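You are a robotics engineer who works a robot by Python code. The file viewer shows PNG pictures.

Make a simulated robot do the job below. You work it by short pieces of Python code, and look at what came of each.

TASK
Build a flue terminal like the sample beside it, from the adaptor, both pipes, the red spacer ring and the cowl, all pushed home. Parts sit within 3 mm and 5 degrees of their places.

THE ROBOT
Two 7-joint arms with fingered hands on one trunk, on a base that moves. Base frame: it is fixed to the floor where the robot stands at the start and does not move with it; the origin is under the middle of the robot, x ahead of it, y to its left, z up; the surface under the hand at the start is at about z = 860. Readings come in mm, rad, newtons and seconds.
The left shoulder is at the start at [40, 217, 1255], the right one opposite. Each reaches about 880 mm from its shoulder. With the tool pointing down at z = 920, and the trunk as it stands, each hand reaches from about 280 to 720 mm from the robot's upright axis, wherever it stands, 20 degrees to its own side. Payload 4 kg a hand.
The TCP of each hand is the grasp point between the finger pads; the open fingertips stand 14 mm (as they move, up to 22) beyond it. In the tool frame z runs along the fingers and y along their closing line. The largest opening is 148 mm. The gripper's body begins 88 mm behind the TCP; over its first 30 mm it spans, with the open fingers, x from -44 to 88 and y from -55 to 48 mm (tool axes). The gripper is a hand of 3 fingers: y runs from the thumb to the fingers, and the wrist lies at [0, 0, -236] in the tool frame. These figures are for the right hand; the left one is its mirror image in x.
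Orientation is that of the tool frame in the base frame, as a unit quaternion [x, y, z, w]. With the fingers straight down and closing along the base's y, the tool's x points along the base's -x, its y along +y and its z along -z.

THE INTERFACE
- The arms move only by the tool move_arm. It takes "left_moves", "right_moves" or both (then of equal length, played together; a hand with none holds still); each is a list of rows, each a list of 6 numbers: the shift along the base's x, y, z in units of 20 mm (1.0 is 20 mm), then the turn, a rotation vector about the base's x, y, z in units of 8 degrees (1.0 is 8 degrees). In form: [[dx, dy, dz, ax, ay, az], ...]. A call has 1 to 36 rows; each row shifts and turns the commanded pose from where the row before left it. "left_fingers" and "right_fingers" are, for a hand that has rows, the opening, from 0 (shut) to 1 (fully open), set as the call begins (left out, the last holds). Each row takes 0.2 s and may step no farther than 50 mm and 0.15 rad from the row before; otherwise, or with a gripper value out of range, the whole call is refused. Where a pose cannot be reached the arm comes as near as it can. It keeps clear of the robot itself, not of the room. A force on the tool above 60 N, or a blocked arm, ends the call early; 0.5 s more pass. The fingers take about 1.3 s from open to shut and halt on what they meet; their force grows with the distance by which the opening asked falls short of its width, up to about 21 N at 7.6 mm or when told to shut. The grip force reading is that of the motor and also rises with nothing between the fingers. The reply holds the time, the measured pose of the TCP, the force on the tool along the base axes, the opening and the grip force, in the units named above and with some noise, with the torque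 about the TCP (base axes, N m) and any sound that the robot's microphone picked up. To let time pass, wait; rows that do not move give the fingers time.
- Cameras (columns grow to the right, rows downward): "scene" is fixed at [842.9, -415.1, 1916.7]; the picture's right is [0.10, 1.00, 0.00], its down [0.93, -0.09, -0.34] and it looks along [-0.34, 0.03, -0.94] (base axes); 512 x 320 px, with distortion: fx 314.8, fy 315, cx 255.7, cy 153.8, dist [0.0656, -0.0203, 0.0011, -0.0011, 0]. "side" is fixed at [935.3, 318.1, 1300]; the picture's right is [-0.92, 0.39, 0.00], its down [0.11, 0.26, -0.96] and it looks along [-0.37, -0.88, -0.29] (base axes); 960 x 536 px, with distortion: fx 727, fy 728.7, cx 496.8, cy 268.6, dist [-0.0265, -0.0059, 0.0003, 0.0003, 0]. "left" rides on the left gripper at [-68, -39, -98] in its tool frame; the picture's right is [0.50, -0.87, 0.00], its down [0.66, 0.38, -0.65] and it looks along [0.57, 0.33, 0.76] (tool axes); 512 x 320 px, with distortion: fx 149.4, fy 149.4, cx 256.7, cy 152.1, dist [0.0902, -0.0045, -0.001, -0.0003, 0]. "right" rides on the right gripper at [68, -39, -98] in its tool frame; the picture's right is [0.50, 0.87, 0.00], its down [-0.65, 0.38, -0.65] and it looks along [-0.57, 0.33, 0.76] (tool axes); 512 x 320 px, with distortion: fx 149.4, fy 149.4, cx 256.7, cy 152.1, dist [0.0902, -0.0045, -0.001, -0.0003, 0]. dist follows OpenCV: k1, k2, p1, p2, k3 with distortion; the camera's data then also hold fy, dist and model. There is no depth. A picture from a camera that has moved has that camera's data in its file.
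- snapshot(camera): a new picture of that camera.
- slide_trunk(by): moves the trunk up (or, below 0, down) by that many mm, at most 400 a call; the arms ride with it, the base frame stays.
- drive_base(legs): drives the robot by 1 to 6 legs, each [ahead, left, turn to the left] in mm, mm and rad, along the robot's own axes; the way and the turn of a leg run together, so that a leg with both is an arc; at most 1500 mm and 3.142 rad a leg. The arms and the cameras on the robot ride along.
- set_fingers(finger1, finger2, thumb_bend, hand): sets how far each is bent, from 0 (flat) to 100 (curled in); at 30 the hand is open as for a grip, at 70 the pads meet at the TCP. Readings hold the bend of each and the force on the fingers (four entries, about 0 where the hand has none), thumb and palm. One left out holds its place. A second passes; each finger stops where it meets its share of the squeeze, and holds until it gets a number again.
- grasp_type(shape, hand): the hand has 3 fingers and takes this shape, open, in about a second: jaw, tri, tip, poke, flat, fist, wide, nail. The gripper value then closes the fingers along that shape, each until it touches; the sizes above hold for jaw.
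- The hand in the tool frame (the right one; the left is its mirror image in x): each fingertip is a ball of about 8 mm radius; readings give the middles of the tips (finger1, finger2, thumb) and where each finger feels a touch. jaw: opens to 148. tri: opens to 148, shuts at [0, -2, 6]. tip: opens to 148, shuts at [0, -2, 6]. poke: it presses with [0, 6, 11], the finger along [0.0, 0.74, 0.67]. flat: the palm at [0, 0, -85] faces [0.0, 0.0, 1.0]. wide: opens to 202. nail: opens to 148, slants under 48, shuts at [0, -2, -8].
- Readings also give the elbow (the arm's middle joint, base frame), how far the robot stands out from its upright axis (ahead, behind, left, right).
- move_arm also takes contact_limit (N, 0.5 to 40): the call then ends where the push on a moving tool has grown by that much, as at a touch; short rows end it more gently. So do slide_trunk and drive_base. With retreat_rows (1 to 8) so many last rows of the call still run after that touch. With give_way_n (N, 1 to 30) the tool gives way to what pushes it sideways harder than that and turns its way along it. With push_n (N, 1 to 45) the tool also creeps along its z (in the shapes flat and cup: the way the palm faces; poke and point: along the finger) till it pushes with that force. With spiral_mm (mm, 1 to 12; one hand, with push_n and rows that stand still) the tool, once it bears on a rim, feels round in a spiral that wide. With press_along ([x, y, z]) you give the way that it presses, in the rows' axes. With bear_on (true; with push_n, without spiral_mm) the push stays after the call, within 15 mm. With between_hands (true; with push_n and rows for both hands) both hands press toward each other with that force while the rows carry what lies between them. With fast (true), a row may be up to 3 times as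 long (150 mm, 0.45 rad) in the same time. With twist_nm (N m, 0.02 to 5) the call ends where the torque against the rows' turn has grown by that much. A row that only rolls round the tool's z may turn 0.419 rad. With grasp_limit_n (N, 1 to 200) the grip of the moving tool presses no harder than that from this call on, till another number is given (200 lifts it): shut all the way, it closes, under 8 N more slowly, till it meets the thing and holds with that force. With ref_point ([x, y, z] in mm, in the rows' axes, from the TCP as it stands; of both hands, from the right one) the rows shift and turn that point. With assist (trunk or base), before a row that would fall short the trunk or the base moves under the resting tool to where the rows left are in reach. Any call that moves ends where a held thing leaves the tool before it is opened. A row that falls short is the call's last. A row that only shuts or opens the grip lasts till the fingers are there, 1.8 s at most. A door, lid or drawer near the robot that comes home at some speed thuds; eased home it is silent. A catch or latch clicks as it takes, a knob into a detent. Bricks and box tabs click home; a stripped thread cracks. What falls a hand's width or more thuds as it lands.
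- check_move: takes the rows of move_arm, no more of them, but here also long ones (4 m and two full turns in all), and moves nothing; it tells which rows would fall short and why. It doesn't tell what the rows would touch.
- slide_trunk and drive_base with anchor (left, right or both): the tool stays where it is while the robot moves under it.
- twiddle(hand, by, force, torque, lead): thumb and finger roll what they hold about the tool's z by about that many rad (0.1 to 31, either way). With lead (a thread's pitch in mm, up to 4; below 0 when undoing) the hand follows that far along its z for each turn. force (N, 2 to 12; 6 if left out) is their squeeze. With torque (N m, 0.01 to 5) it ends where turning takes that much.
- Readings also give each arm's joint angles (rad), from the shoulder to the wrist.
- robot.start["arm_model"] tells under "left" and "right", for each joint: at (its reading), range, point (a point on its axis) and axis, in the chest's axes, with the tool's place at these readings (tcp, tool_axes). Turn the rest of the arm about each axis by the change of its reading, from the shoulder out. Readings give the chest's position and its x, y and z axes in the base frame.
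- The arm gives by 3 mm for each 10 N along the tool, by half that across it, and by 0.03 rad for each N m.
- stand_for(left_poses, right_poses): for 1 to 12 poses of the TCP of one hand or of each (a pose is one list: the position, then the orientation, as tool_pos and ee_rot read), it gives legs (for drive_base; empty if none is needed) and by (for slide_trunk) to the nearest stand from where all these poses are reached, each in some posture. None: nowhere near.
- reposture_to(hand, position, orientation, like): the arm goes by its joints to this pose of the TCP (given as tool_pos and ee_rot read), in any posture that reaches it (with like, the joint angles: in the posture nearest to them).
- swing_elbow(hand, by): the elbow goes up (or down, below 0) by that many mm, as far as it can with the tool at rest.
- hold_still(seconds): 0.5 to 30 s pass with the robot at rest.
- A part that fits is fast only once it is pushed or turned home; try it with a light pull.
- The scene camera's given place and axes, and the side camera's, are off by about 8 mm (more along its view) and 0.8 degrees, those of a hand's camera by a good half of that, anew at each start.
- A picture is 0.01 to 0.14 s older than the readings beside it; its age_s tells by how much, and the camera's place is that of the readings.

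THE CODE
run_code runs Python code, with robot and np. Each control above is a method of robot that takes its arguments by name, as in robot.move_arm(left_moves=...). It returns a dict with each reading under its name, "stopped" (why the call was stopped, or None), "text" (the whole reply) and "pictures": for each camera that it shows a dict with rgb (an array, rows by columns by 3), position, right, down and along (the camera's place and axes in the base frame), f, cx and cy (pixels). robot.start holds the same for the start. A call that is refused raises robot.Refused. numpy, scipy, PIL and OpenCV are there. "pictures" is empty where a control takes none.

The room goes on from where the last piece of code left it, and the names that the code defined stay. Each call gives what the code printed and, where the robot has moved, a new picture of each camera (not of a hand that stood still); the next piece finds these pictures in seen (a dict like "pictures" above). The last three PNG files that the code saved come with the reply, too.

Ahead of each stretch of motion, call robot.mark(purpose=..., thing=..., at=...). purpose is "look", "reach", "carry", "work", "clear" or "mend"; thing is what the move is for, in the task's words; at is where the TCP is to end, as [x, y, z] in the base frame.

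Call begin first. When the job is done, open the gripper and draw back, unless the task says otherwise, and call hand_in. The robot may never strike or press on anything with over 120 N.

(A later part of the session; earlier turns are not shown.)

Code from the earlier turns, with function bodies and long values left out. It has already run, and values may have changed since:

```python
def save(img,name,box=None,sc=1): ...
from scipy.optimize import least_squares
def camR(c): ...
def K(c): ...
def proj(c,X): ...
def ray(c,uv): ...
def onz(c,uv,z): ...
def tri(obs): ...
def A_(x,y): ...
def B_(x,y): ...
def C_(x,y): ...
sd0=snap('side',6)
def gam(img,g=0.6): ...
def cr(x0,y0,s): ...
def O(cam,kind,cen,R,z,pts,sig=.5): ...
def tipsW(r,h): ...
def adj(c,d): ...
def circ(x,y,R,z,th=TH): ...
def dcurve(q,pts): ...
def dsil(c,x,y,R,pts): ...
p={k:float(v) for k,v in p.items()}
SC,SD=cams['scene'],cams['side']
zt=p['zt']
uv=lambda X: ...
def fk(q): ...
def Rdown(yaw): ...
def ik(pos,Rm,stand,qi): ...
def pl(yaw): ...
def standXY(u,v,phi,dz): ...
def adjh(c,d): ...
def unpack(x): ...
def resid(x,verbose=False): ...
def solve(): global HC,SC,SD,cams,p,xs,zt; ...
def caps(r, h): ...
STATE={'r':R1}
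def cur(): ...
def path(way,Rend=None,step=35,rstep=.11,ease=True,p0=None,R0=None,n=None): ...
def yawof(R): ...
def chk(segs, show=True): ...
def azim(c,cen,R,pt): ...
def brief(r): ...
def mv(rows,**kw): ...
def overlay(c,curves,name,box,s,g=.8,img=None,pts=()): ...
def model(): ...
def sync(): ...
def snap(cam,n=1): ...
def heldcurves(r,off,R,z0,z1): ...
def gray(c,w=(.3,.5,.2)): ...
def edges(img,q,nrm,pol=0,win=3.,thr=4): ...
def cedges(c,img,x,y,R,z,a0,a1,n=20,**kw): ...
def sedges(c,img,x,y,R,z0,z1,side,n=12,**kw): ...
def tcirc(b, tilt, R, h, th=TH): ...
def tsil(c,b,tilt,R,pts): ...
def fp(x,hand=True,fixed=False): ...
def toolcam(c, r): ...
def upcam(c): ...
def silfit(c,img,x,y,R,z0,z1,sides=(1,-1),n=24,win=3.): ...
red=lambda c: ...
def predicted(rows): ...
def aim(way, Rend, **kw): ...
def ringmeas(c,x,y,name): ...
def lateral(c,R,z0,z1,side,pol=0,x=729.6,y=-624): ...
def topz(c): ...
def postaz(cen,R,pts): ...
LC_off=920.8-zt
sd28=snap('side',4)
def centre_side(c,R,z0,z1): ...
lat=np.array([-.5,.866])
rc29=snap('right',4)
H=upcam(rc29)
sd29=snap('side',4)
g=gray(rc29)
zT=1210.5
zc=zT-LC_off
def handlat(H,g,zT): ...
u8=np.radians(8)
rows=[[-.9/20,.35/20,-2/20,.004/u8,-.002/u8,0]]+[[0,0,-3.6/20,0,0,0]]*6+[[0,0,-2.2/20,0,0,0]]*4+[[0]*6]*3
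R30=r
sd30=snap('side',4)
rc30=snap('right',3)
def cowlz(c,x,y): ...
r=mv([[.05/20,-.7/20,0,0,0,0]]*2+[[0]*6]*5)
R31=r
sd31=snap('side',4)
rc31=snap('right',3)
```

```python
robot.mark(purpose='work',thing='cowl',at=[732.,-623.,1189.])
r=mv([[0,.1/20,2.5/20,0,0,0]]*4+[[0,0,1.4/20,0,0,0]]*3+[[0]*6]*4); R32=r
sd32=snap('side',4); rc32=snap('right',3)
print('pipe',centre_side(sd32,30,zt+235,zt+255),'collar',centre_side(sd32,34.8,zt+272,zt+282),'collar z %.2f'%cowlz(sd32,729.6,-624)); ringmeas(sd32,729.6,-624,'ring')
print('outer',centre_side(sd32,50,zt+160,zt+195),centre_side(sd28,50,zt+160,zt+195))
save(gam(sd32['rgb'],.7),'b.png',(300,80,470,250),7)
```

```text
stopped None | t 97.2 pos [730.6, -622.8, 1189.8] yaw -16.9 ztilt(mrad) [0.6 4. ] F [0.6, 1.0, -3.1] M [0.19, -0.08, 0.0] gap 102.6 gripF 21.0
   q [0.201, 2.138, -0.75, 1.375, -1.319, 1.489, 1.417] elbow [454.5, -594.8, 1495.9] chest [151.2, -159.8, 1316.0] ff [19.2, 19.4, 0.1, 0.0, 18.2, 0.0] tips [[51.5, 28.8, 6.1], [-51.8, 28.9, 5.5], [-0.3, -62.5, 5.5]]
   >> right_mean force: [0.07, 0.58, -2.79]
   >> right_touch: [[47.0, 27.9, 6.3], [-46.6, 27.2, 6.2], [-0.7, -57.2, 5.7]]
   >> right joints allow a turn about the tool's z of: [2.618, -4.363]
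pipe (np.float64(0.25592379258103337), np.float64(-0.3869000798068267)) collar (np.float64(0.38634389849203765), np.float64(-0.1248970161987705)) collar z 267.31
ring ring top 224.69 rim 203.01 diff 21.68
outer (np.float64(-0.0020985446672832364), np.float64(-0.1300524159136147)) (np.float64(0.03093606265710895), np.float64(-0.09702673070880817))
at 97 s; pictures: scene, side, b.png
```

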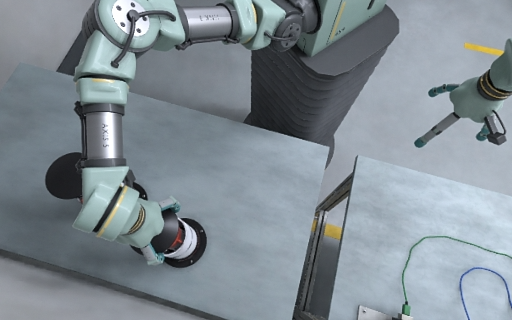

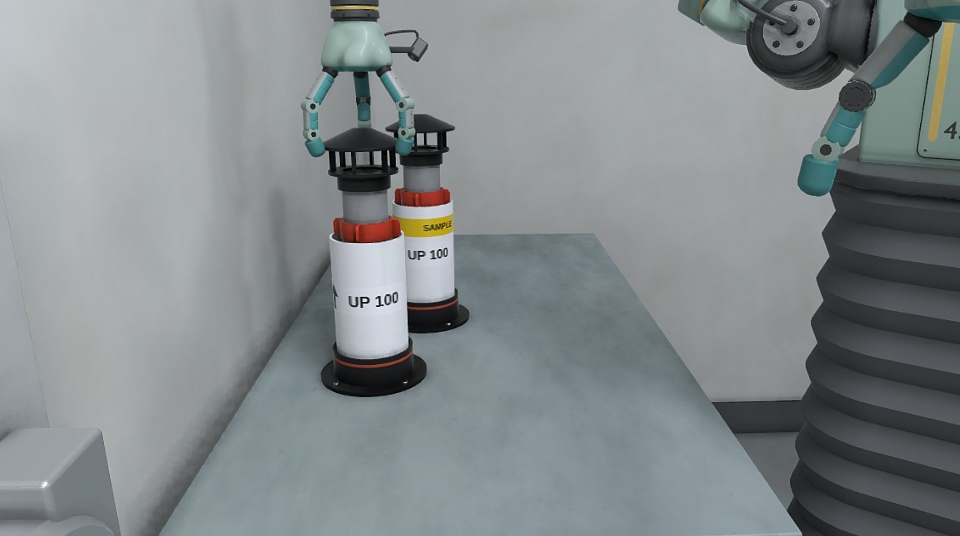

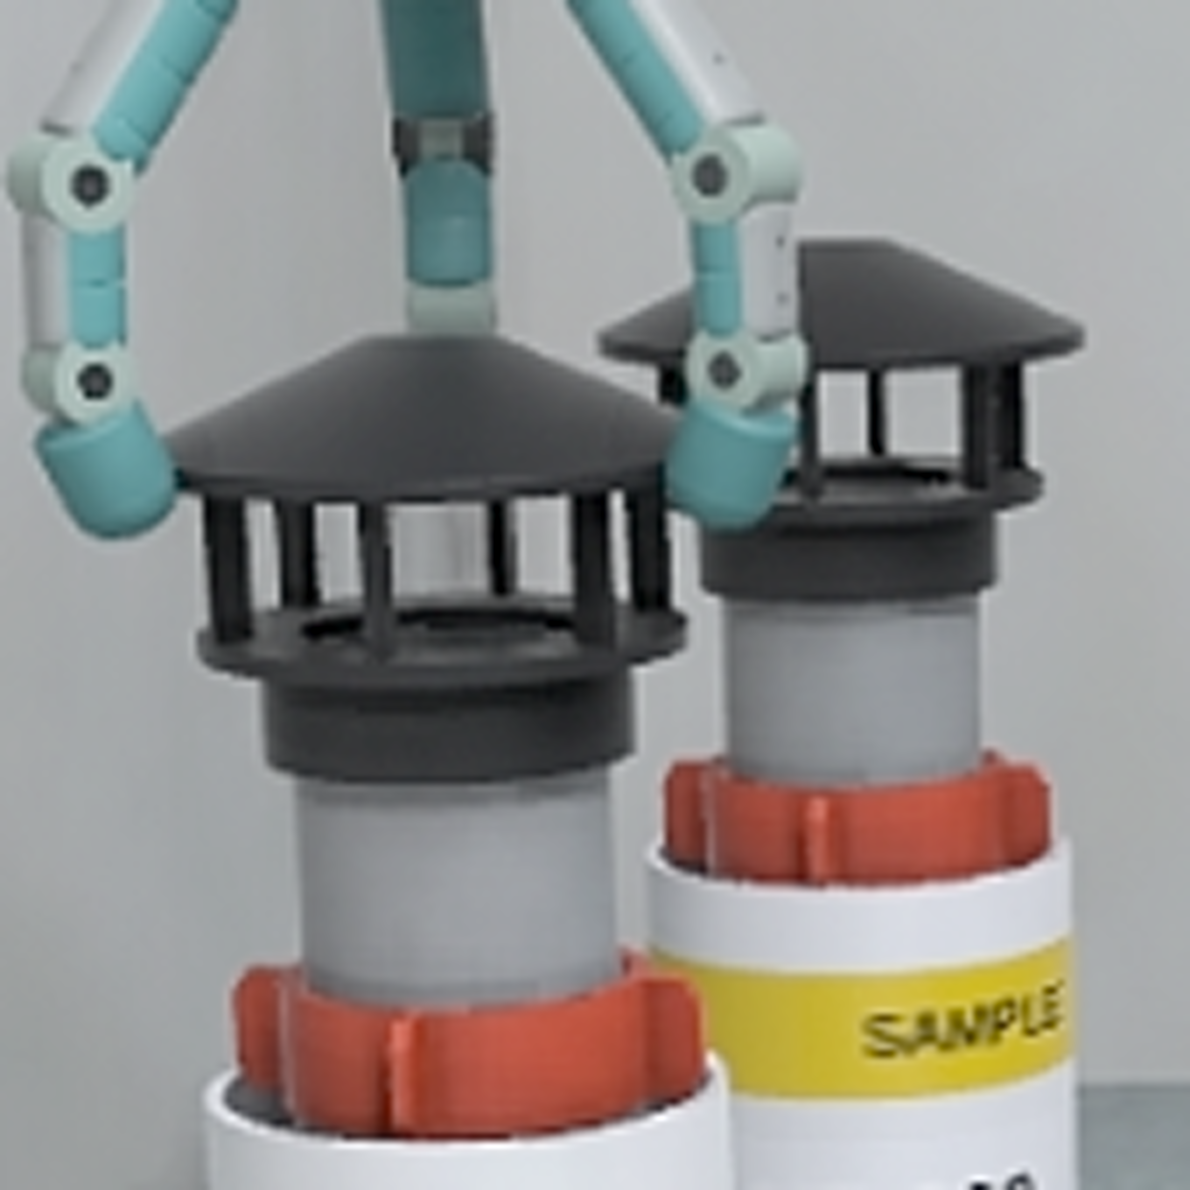

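```python
robot.mark(purpose='work',thing='grey inner pipe with cowl',at=[731.5,-623.,1186.])
r=mv([[0,0,2.5/20,0,0,0]]*2+[[0]*6]+[[0,0,-2.5/20,0,0,0]]*3+[[0,0,-1.4/20,0,0,0]]*5+[[0]*6]*4); R33=r
sd33=snap('side',4)
print('pipe',centre_side(sd33,30,zt+235,zt+255),'collar',centre_side(sd33,34.8,zt+269,zt+280),'collar z %.2f'%cowlz(sd33,729.6,-624)); ringmeas(sd33,729.6,-624,'ring')
```

```text
stopped None | t 100.3 pos [731.6, -623.7, 1187.2] yaw -17.0 ztilt(mrad) [0.6 4. ] F [-0.4, 0.9, 10.4] M [0.11, -0.01, -0.06] gap 102.5 gripF 20.9
   q [0.192, 2.129, -0.75, 1.365, -1.318, 1.482, 1.419] elbow [458.3, -594.7, 1491.4] chest [150.5, -156.5, 1315.0] ff [20.0, 18.8, 0.1, 0.0, 17.3, 0.0] tips [[52.0, 29.2, 5.9], [-51.5, 28.0, 6.0], [-0.3, -62.5, 5.5]]
   >> right_mean force: [0.0, 1.63, 10.12]
   >> right_touch: [[47.1, 27.0, 6.1], [-46.7, 28.1, 6.1], [1.1, -57.4, 3.8]]
   >> right joints allow a turn about the tool's z of: [1.571, -4.363]
pipe (np.float64(0.12617144101135025), np.float64(-0.38816818605329917)) collar (np.float64(0.25714541225219845), np.float64(-0.12639437250807095)) collar z 265.26
ring ring top 222.97 rim 203.10 diff 19.87
at 100 s; pictures: scene, side
```

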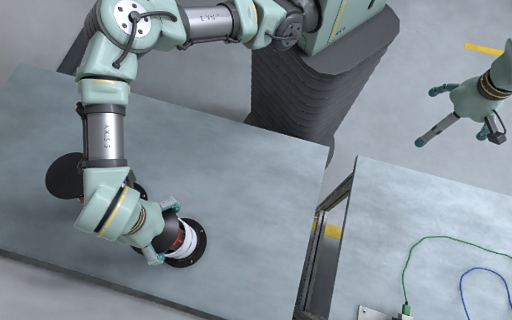

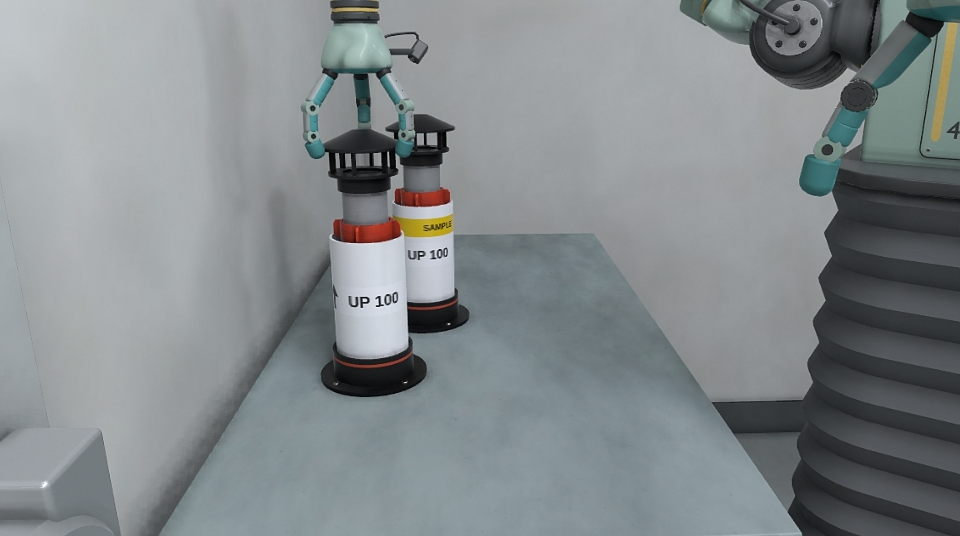

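```python
rc33=snap('right',4)
for n_,c,zT in (('30 18N',rc30,1186.2),('31 18N',rc31,1186.2),('32 lifted',rc32,1189.3),('33 10N',rc33,1186.8)):
    print(n_,end=' '); handlat(upcam(c),gray(c),zT)
save(np.vstack([gam(c['rgb'],.6)[25:90,205:310] for c in (rc29,rc31,rc33)]),'a.png',None,8)
for rr in (R30,R31,R32,R33): print([l for l in rr['text'].split('\n') if 'heard' in l or 'sound' in l])
```

```text
30 18N hat [-0.75  0.01 -2.86 56.02] rim [-1.19 -0.68] flange [-2.17 -1.42] lateral 0.39 0.01 -0.15
31 18N hat [-0.93 -0.69 -2.63 56.02] rim [-1.36 -1.04] flange [-2.23 -1.85] lateral -0.13 -0.22 -0.49
32 lifted hat [-0.72 -0.81 -3.65 56.01] rim [-0.83  0.03] flange [-0.98 -0.43] lateral -0.34 0.44 0.11
33 10N hat [-1.06 -0.67 -2.98 56.02] rim [-1.54 -0.01] flange [-2.1  -0.43] lateral -0.05 0.76 0.68
['heard: snap, pop']
[]
[]
[]
at 100 s; pictures: a.png
```

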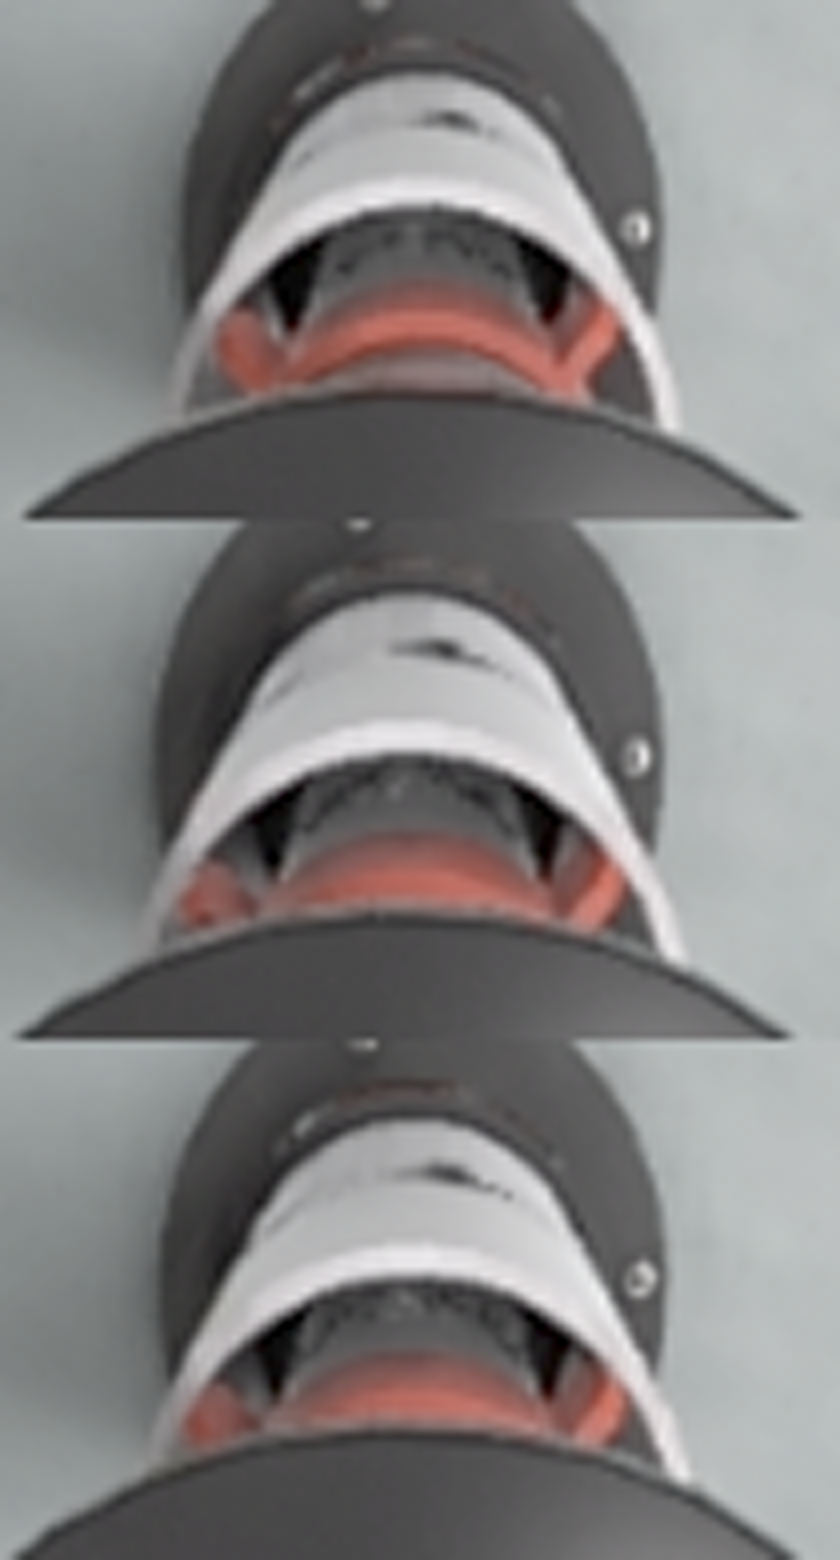

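```python
r=mv([[0,.22/20,-1.5/20,0,0,0]]*4+[[0]*6]*4); R34=r
rc34=snap('right',3); handlat(upcam(rc34),gray(rc34),1186.2)
```

```text
stopped None | t 102.0 pos [733.5, -621.3, 1185.4] yaw -17.1 ztilt(mrad) [ 1.7 -2.3] F [0.2, 0.7, 19.1] M [0.07, 0.06, -0.14] gap 102.2 gripF 21.1
   q [0.19, 2.126, -0.747, 1.367, -1.319, 1.477, 1.426] elbow [459.1, -599.1, 1492.4] chest [148.6, -156.8, 1315.5] ff [19.5, 19.1, 0.0, 0.0, 18.5, 0.1] tips [[52.0, 29.2, 5.9], [-51.5, 28.0, 6.0], [-0.3, -62.5, 5.5]]
   >> right_mean force: [-0.11, 0.48, 19.06]
   >> right_touch: [[46.2, 27.8, 6.1], [-47.1, 29.3, 6.3], [0.2, -56.6, 4.0]]
   >> right joints allow a turn about the tool's z of: [1.571, -4.363]
hat [-1.04 -0.63 -2.54 56.02] rim [-1.73 -0.3 ] flange [-3.03 -0.2 ] lateral -0.02 0.60 1.34
at 102 s; pictures: scene, side
```

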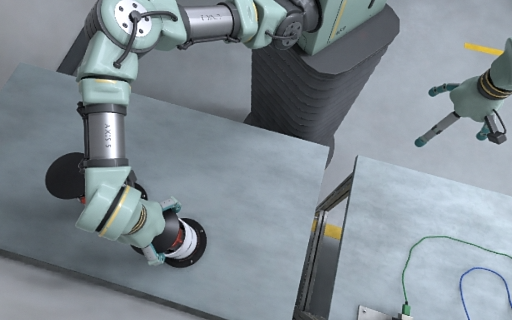

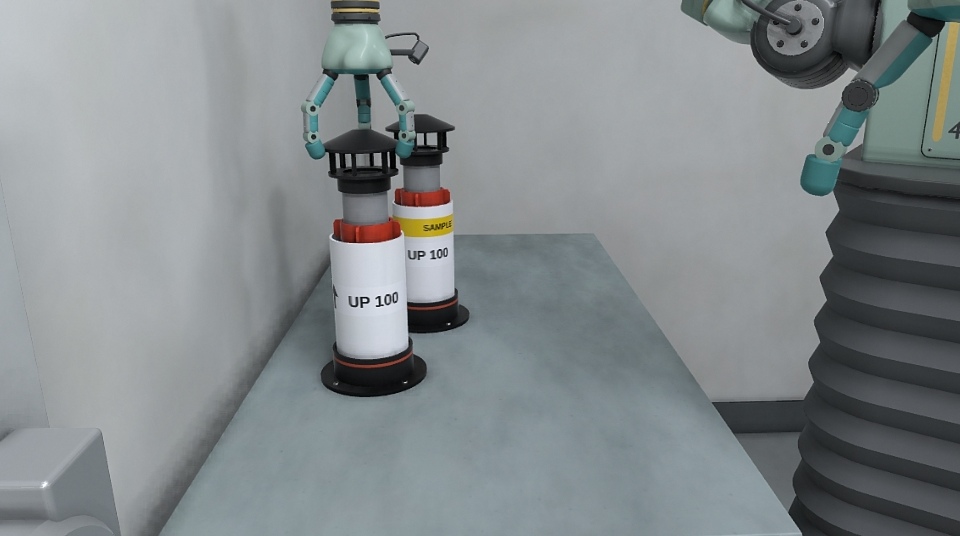

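```python
robot.mark(purpose='work',thing='grey inner pipe with cowl',at=[732.,-622.5,1223.])
r=mv([[0,0,v/20,0,0,0] for v in (4,7,9,10,10,6,3)]+[[0]*6]*2); R35=r
sd35=snap('side',4); rc35=snap('right',3); zT=r['right_tool_pos'][2]; up=zT-1186.5
handlat(upcam(rc35),gray(rc35),zT)
print('up',up,'pipe',centre_side(sd35,30,zt+232+up,zt+258+up),'low',centre_side(sd35,30,zt+212,zt+222))
save(gam(sd35['rgb'],.7),'b.png',(300,60,470,270),6); save(gam(rc35['rgb'],.6),'a.png',(205,10,310,100),10)
```

```text
stopped None | t 103.9 pos [732.1, -622.3, 1222.4] yaw -16.9 ztilt(mrad) [-4.   0.6] F [-1.2, -0.5, -2.4] M [0.0, 0.0, -0.02] gap 102.6 gripF 20.9
   q [0.18, 2.175, -0.696, 1.325, -1.33, 1.588, 1.356] elbow [452.9, -588.9, 1506.7] chest [150.0, -159.2, 1315.9] ff [19.0, 19.1, 0.0, 0.1, 18.0, 0.0] tips [[52.0, 29.2, 5.9], [-51.5, 28.0, 6.0], [-0.3, -62.5, 5.5]]
   >> right_mean force: [-0.15, -0.19, -2.4]
   >> right_touch: [[46.5, 27.9, 5.8], [-46.6, 28.2, 6.5], [0.5, -56.6, 5.4]]
   >> right joints allow a turn about the tool's z of: [1.745, -4.363]
hat [-1.1  -0.83 -3.68 56.01] rim [-1.91 -0.29] flange [-1.66  0.14] lateral -0.17 0.71 0.95
up 35.90000000000009 pipe (np.float64(-0.32733813616709856), np.float64(-0.4555045741047455)) low (np.float64(-0.20051979084662086), np.float64(-0.586831176948452))
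at 104 s; pictures: scene, right, side, b.png, a.png
```

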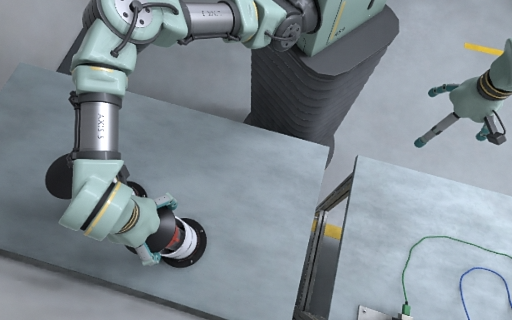

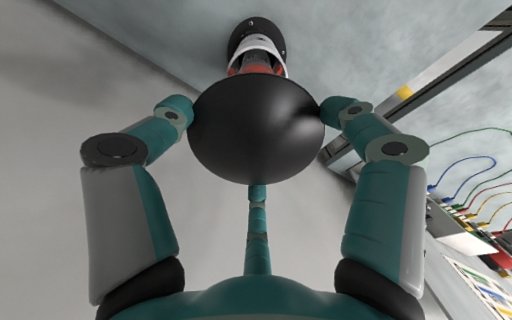

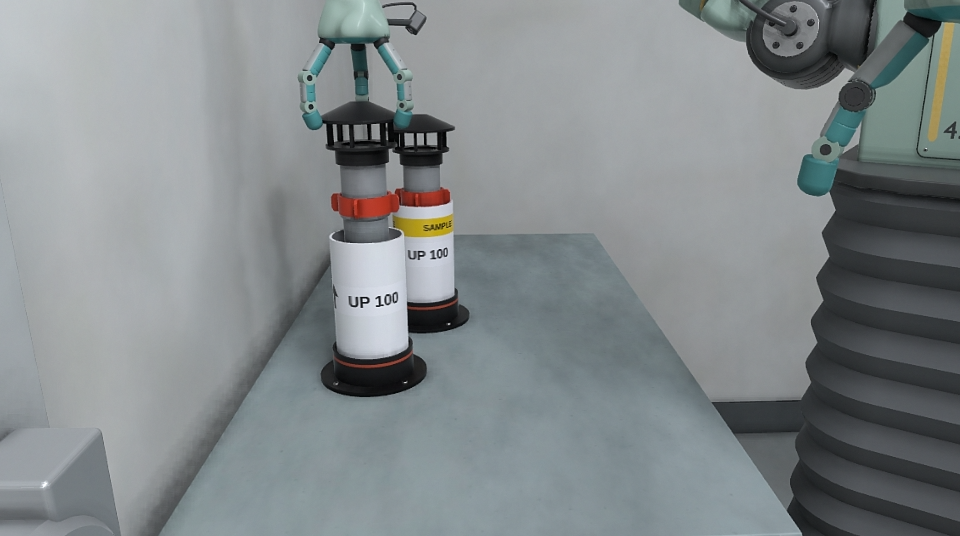

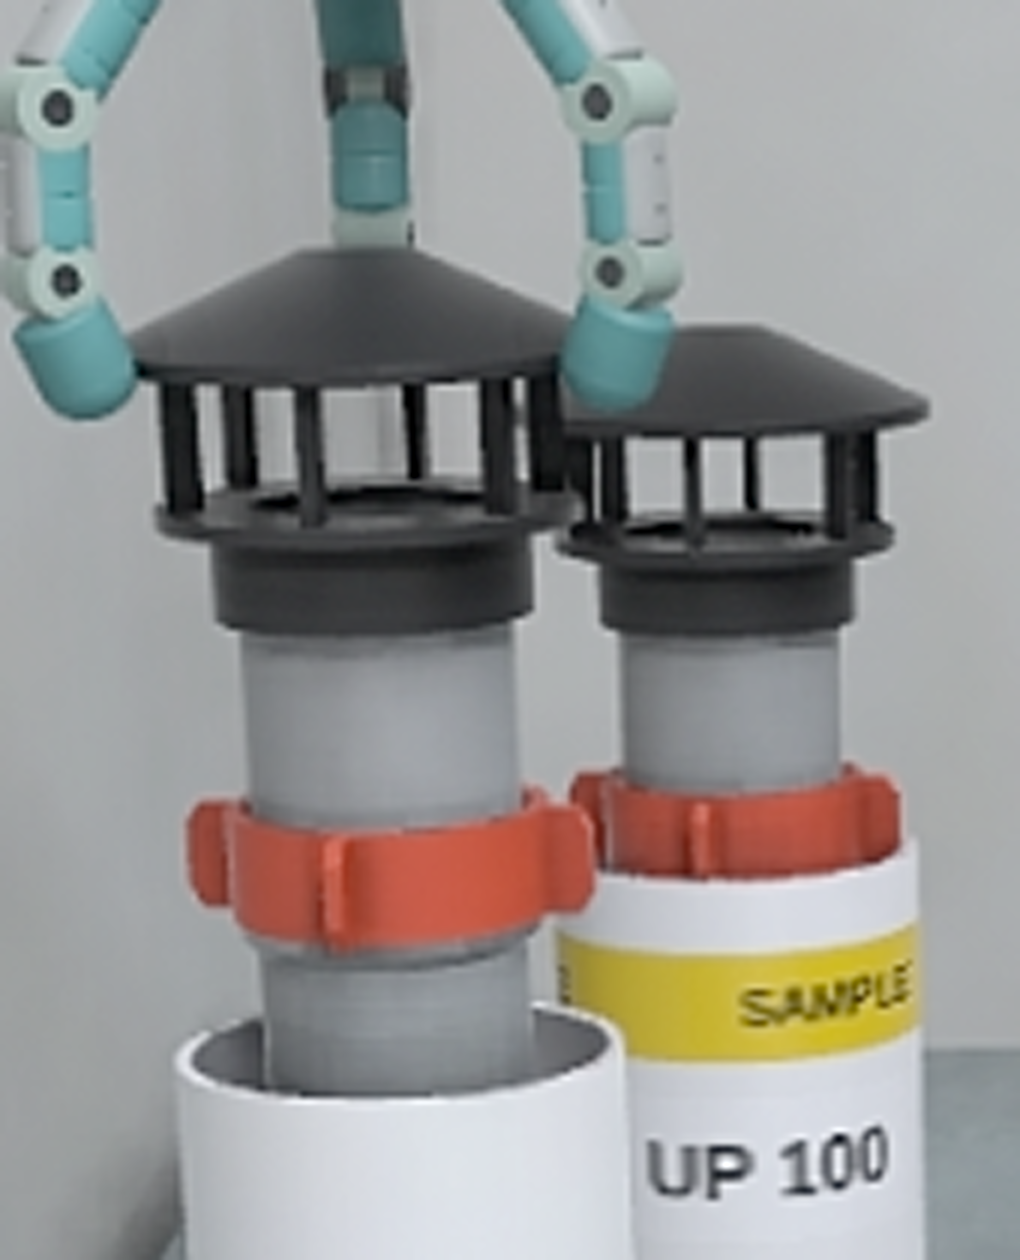

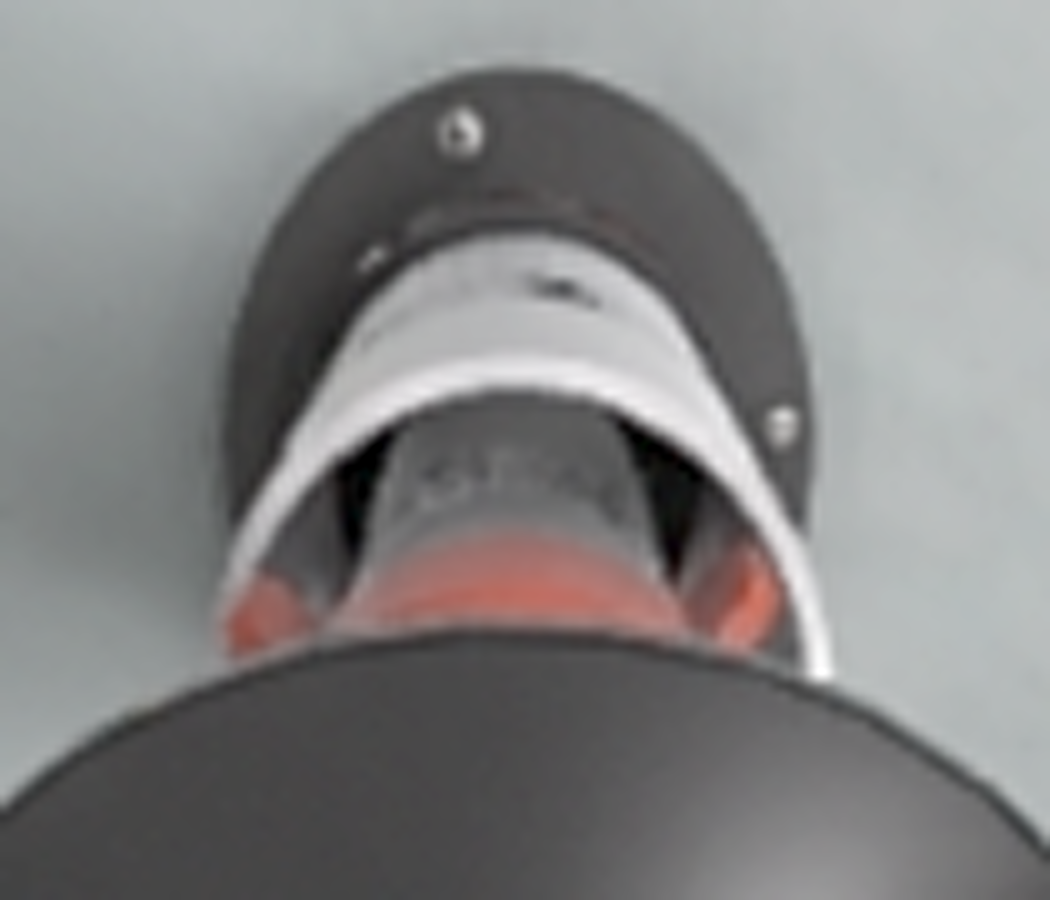

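```python
H=upcam(rc35); g=gray(rc35); zT=1222.4
E=np.r_[sedges(H,g,0,-2,30,zt+75-zT,zt+185-zT,1,n=16,pol=-1,win=2.2),sedges(H,g,0,-2,30,zt+75-zT,zt+185-zT,-1,n=16,pol=-1,win=2.2)]
overlay(H,[],'a.png',(205,10,310,100),10,g=.6,pts=E)
def fn(v): return np.r_[tsil(H,np.r_[lat*v[0],zt+42-zT],lat*v[1]/1000,v[2],E),(v[0]+v[1]*.314+0.17)*3,(v[2]-30)*.3]
f=least_squares(fn,[0,0,30],loss='soft_l1',f_scale=.3); print('foot lateral, tilt, R',f.x,f.fun.std(),len(E))
for z0,z1 in ((212,222),(266,276),(280,296)): print(z0,centre_side(sd35,30,zt+z0,zt+z1))
print('collar',centre_side(sd35,34.8,zt+305,zt+316)); print('latched ref',centre_side(sd28,30,zt+228,zt+238),centre_side(sd28,30,zt+266,zt+280))
```

```text
foot lateral, tilt, R [-0.82  2.06 31.45] 0.2514870728993942 29
212 (np.float64(-0.20051979084662086), np.float64(-0.586831176948452))
266 (np.float64(-0.3277864929856808), np.float64(-0.4559405265011312))
280 (np.float64(-0.23005856863227392), np.float64(-0.42172736443396797))
collar (np.float64(-0.3562004992305231), np.float64(-0.22907814450746378))
latched ref (np.float64(0.06180502761863868), np.float64(-0.324021795793341)) (np.float64(0.25502490530474015), np.float64(-0.38553224027188243))
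at 104 s; pictures: a.png
```

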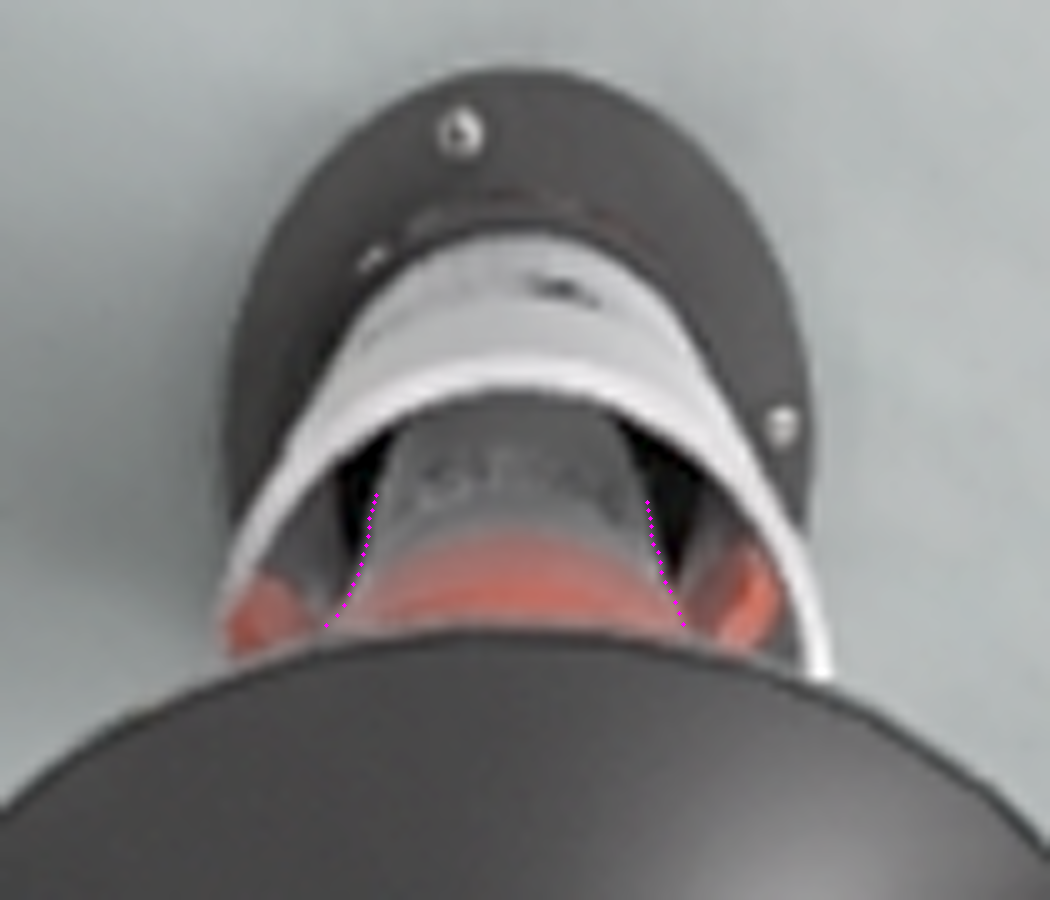

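```python
robot.mark(purpose='work',thing='grey inner pipe with cowl',at=[731.5,-622.,1186.5])
rows=[[-.7/20,.7/20,-1/20,.003/u8,0,0]]+[[0,0,-3.9/20,0,0,0]]*8+[[0]*6]*4
r=mv(rows,contact_limit=6); R36=r
sd36=snap('side',4); rc36=snap('right',3); zT=r['right_tool_pos'][2]
handlat(upcam(rc36),gray(rc36),zT)
print('pipe',centre_side(sd36,30,zt+238,zt+258),'ref',centre_side(sd28,30,zt+238,zt+258),'collar z %.2f'%cowlz(sd36,729.6,-624))
```

```text
stopped None | t 106.7 pos [731.8, -621.2, 1190.6] yaw -16.9 ztilt(mrad) [-1.7  2.3] F [0.3, -1.0, -3.2] M [0.02, -0.04, 0.01] gap 102.6 gripF 20.9
   q [0.211, 2.135, -0.742, 1.379, -1.34, 1.504, 1.424] elbow [453.4, -596.2, 1495.7] chest [150.1, -159.2, 1315.9] ff [18.8, 19.2, 0.1, 0.0, 17.9, 0.0] tips [[52.0, 29.2, 5.9], [-51.5, 28.0, 6.0], [-0.3, -62.5, 5.5]]
   >> right_mean force: [0.58, 0.23, -2.57]
   >> right_touch: [[46.9, 27.0, 5.6], [-47.3, 27.8, 6.2], [0.0, -58.1, 4.7]]
   >> right joints allow a turn about the tool's z of: [2.618, -4.363]
hat [-1.1  -0.77 -3.63 56.01] rim [-0.64 -1.12] flange [-0.71 -1.38] lateral -0.12 -0.65 -0.84
pipe (np.float64(0.8381743593697901), np.float64(-0.4453184286431921)) ref (np.float64(0.19121543306716976), np.float64(-0.32227884740090557)) collar z 268.73
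at 107 s; pictures: scene, right, side
```

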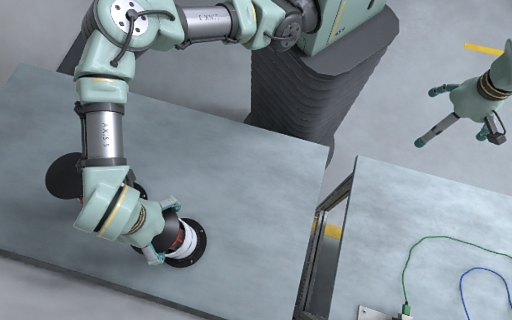

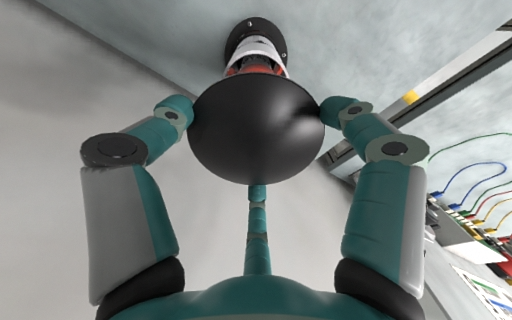

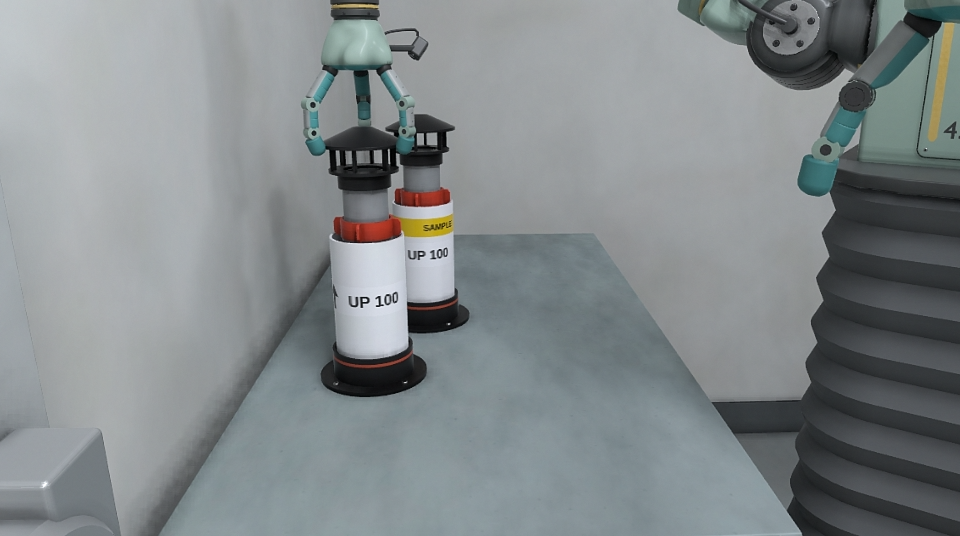

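```python
rows=[[.3/20,-.1/20,-1.5/20,0,0,0]]*2+[[0,0,-1.4/20,0,0,0]]*5+[[0]*6]*4
r=mv(rows); R37=r
sd37=snap('side',4); rc37=snap('right',3); zT=r['right_tool_pos'][2]
handlat(upcam(rc37),gray(rc37),zT)
print('pipe',centre_side(sd37,30,zt+238,zt+258),'collar z %.2f'%cowlz(sd37,729.6,-624))
```

```text
stopped None | t 109.0 pos [732.3, -621.9, 1186.9] yaw -17.0 ztilt(mrad) [2.3 1.7] F [-0.5, -0.4, 8.1] M [0.09, -0.01, -0.01] gap 102.5 gripF 20.9
   q [0.208, 2.122, -0.744, 1.372, -1.342, 1.494, 1.426] elbow [457.7, -596.2, 1491.8] chest [149.8, -157.6, 1316.0] ff [18.5, 19.4, 0.1, 0.0, 17.7, 0.0] tips [[52.0, 29.2, 5.9], [-51.5, 28.0, 6.0], [-0.3, -62.5, 5.5]]
   >> right_mean force: [0.63, 0.25, 8.47]
   >> right_touch: [[47.0, 27.1, 5.8], [-47.3, 27.6, 5.7], [-0.2, -56.7, 3.8]]
   >> right joints allow a turn about the tool's z of: [1.571, -4.363]
hat [-1.22 -0.78 -2.97 56.02] rim [-1.55 -0.64] flange [-2.2  -1.27] lateral -0.06 0.23 -0.00
pipe (np.float64(0.22344733295084013), np.float64(-0.35451074728457593)) collar z 265.08
at 109 s; pictures: scene, right, side
```

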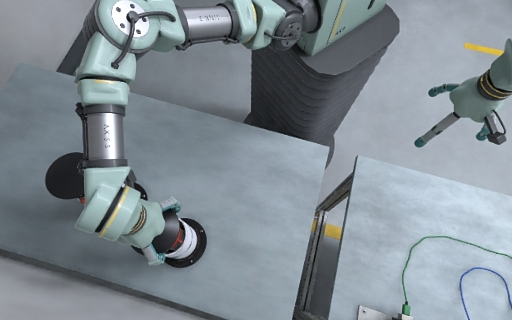

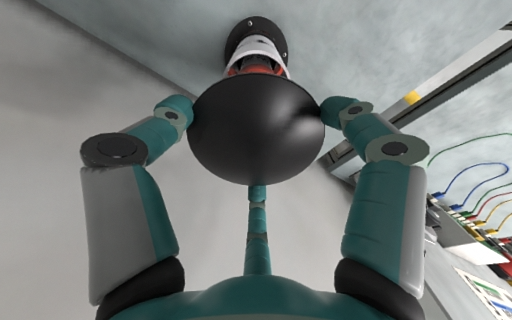

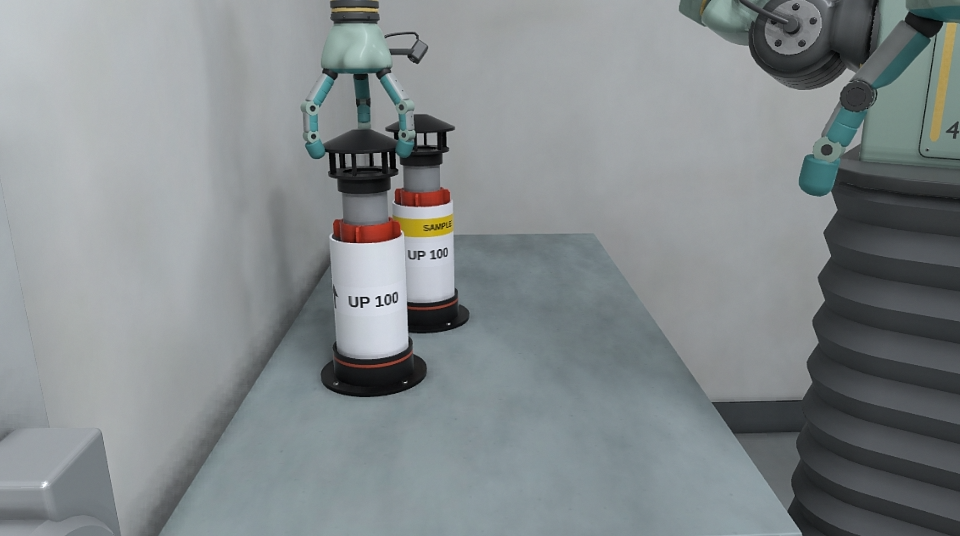

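```python
rows=[[.05/20,0,-1.6/20,0,0,0]]*5+[[0]*6]*4
r=mv(rows); R38=r
sd38=snap('side',4); rc38=snap('right',3); zT=r['right_tool_pos'][2]
handlat(upcam(rc38),gray(rc38),zT)
print('pipe',centre_side(sd38,30,zt+238,zt+258),'collar z %.2f'%cowlz(sd38,729.6,-624)); ringmeas(sd38,729.6,-624,'ring')
```

```text
stopped None | t 110.9 pos [731.2, -623.1, 1186.0] yaw -16.9 ztilt(mrad) [ 5.6 -2.9] F [0.6, -1.2, 22.4] M [0.0, 0.1, 0.02] gap 101.8 gripF 21.1
   q [0.202, 2.117, -0.742, 1.367, -1.346, 1.487, 1.431] elbow [456.9, -601.2, 1491.9] chest [147.0, -156.3, 1314.5] ff [17.5, 19.2, 0.1, 0.1, 18.4, 0.0] tips [[52.0, 29.2, 5.9], [-51.5, 28.0, 6.0], [-0.3, -62.5, 5.5]]
   >> right_mean force: [0.54, -0.95, 22.81]
   >> right_touch: [[47.0, 26.3, 5.1], [-46.9, 27.7, 6.1], [-0.4, -57.2, 4.2]]
   >> right joints allow a turn about the tool's z of: [1.571, -4.363]
hat [-1.22 -0.65 -2.26 56.02] rim [-1.96 -0.51] flange [-3.4  -0.54] lateral 0.05 0.54 1.23
pipe (np.float64(0.2233629716297998), np.float64(-0.3544263859635356)) collar z 265.02
ring ring top 222.70 rim 203.06 diff 19.64
at 111 s; pictures: scene, side
```

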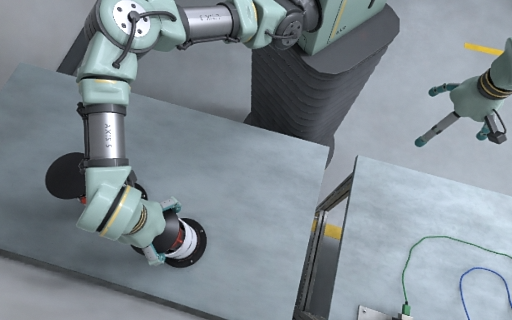

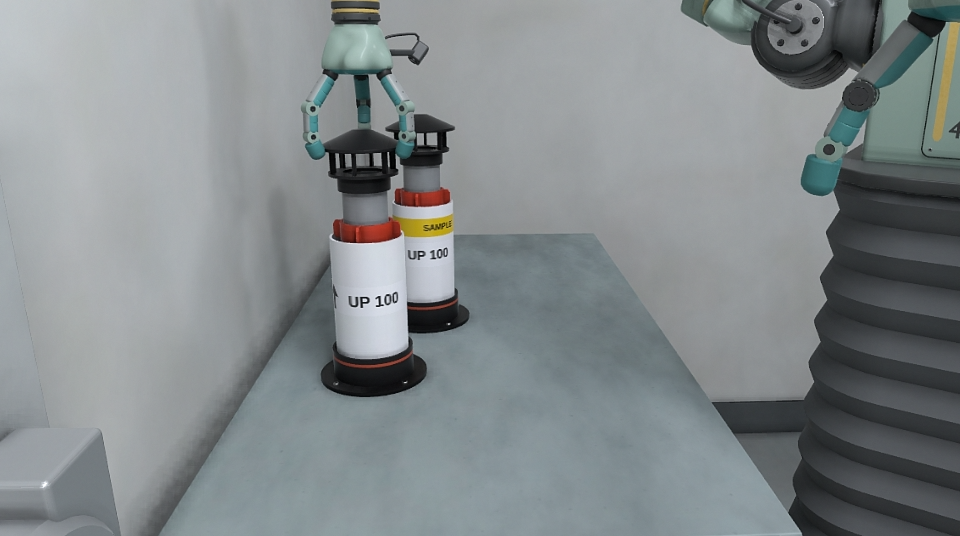

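```python
robot.mark(purpose='clear',thing='cowl',at=[731.5,-622.5,1187.])
r=mv([[0,0,v/20,0,0,0] for v in (3,3.5,3.5,2.5)])
r=robot.grasp_type(shape='wide',hand='right'); STATE['r']=r; brief(r); R39=r; print(r['right_bend'])
sd39=snap('side',4)
print('pipe',centre_side(sd39,30,zt+238,zt+258),'collar z %.2f'%cowlz(sd39,729.6,-624)); ringmeas(sd39,729.6,-624,'ring')
overlay(dict(SD,rgb=sd39['rgb']),[],'b.png',(260,20,480,260),5,pts=proj(SD,tipsW(r,'right')))
```

```text
stopped None | t 112.3 pos [731.8, -622.3, 1186.6] yaw -16.8 ztilt(mrad) [0.6 4. ] F [0.0, 0.8, 1.6] M [0.03, -0.04, -0.04] gap 102.4 gripF 20.9
   q [0.204, 2.126, -0.742, 1.372, -1.339, 1.497, 1.424] elbow [457.3, -599.1, 1492.9] chest [150.4, -157.7, 1316.5] ff [19.2, 19.6, 0.1, 0.1, 18.2, 0.0] tips [[52.0, 29.2, 5.9], [-51.5, 28.0, 6.0], [-0.3, -62.5, 5.5]]
   >> right_touch: [[47.7, 27.4, 5.4], [-46.8, 27.6, 5.4], [1.0, -57.2, 5.2]]
   >> right joints allow a turn about the tool's z of: [2.618, -4.363]
stopped None | t 113.2 pos [733.3, -622.1, 1184.4] yaw -16.8 ztilt(mrad) [-1.7  2.3] F [0.1, 0.0, 0.6] M [0.0, 0.01, 0.01] gap 177.0 gripF 0.0
   q [0.204, 2.124, -0.744, 1.374, -1.34, 1.494, 1.428] elbow [457.3, -599.1, 1492.9] chest [151.0, -158.7, 1315.9] ff [0.0, 0.0, 0.1, 0.0, 0.1, 0.1] tips [[93.3, 54.6, -9.8], [-92.7, 54.7, -9.7], [0.5, -105.5, -9.3]]
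[7.0, 7.0, 21.0]
pipe (np.float64(0.15850717239905143), np.float64(-0.3549871080690239)) collar z 265.08
ring ring top 222.68 rim 203.02 diff 19.66
at 113 s; pictures: scene, right, side, b.png
```

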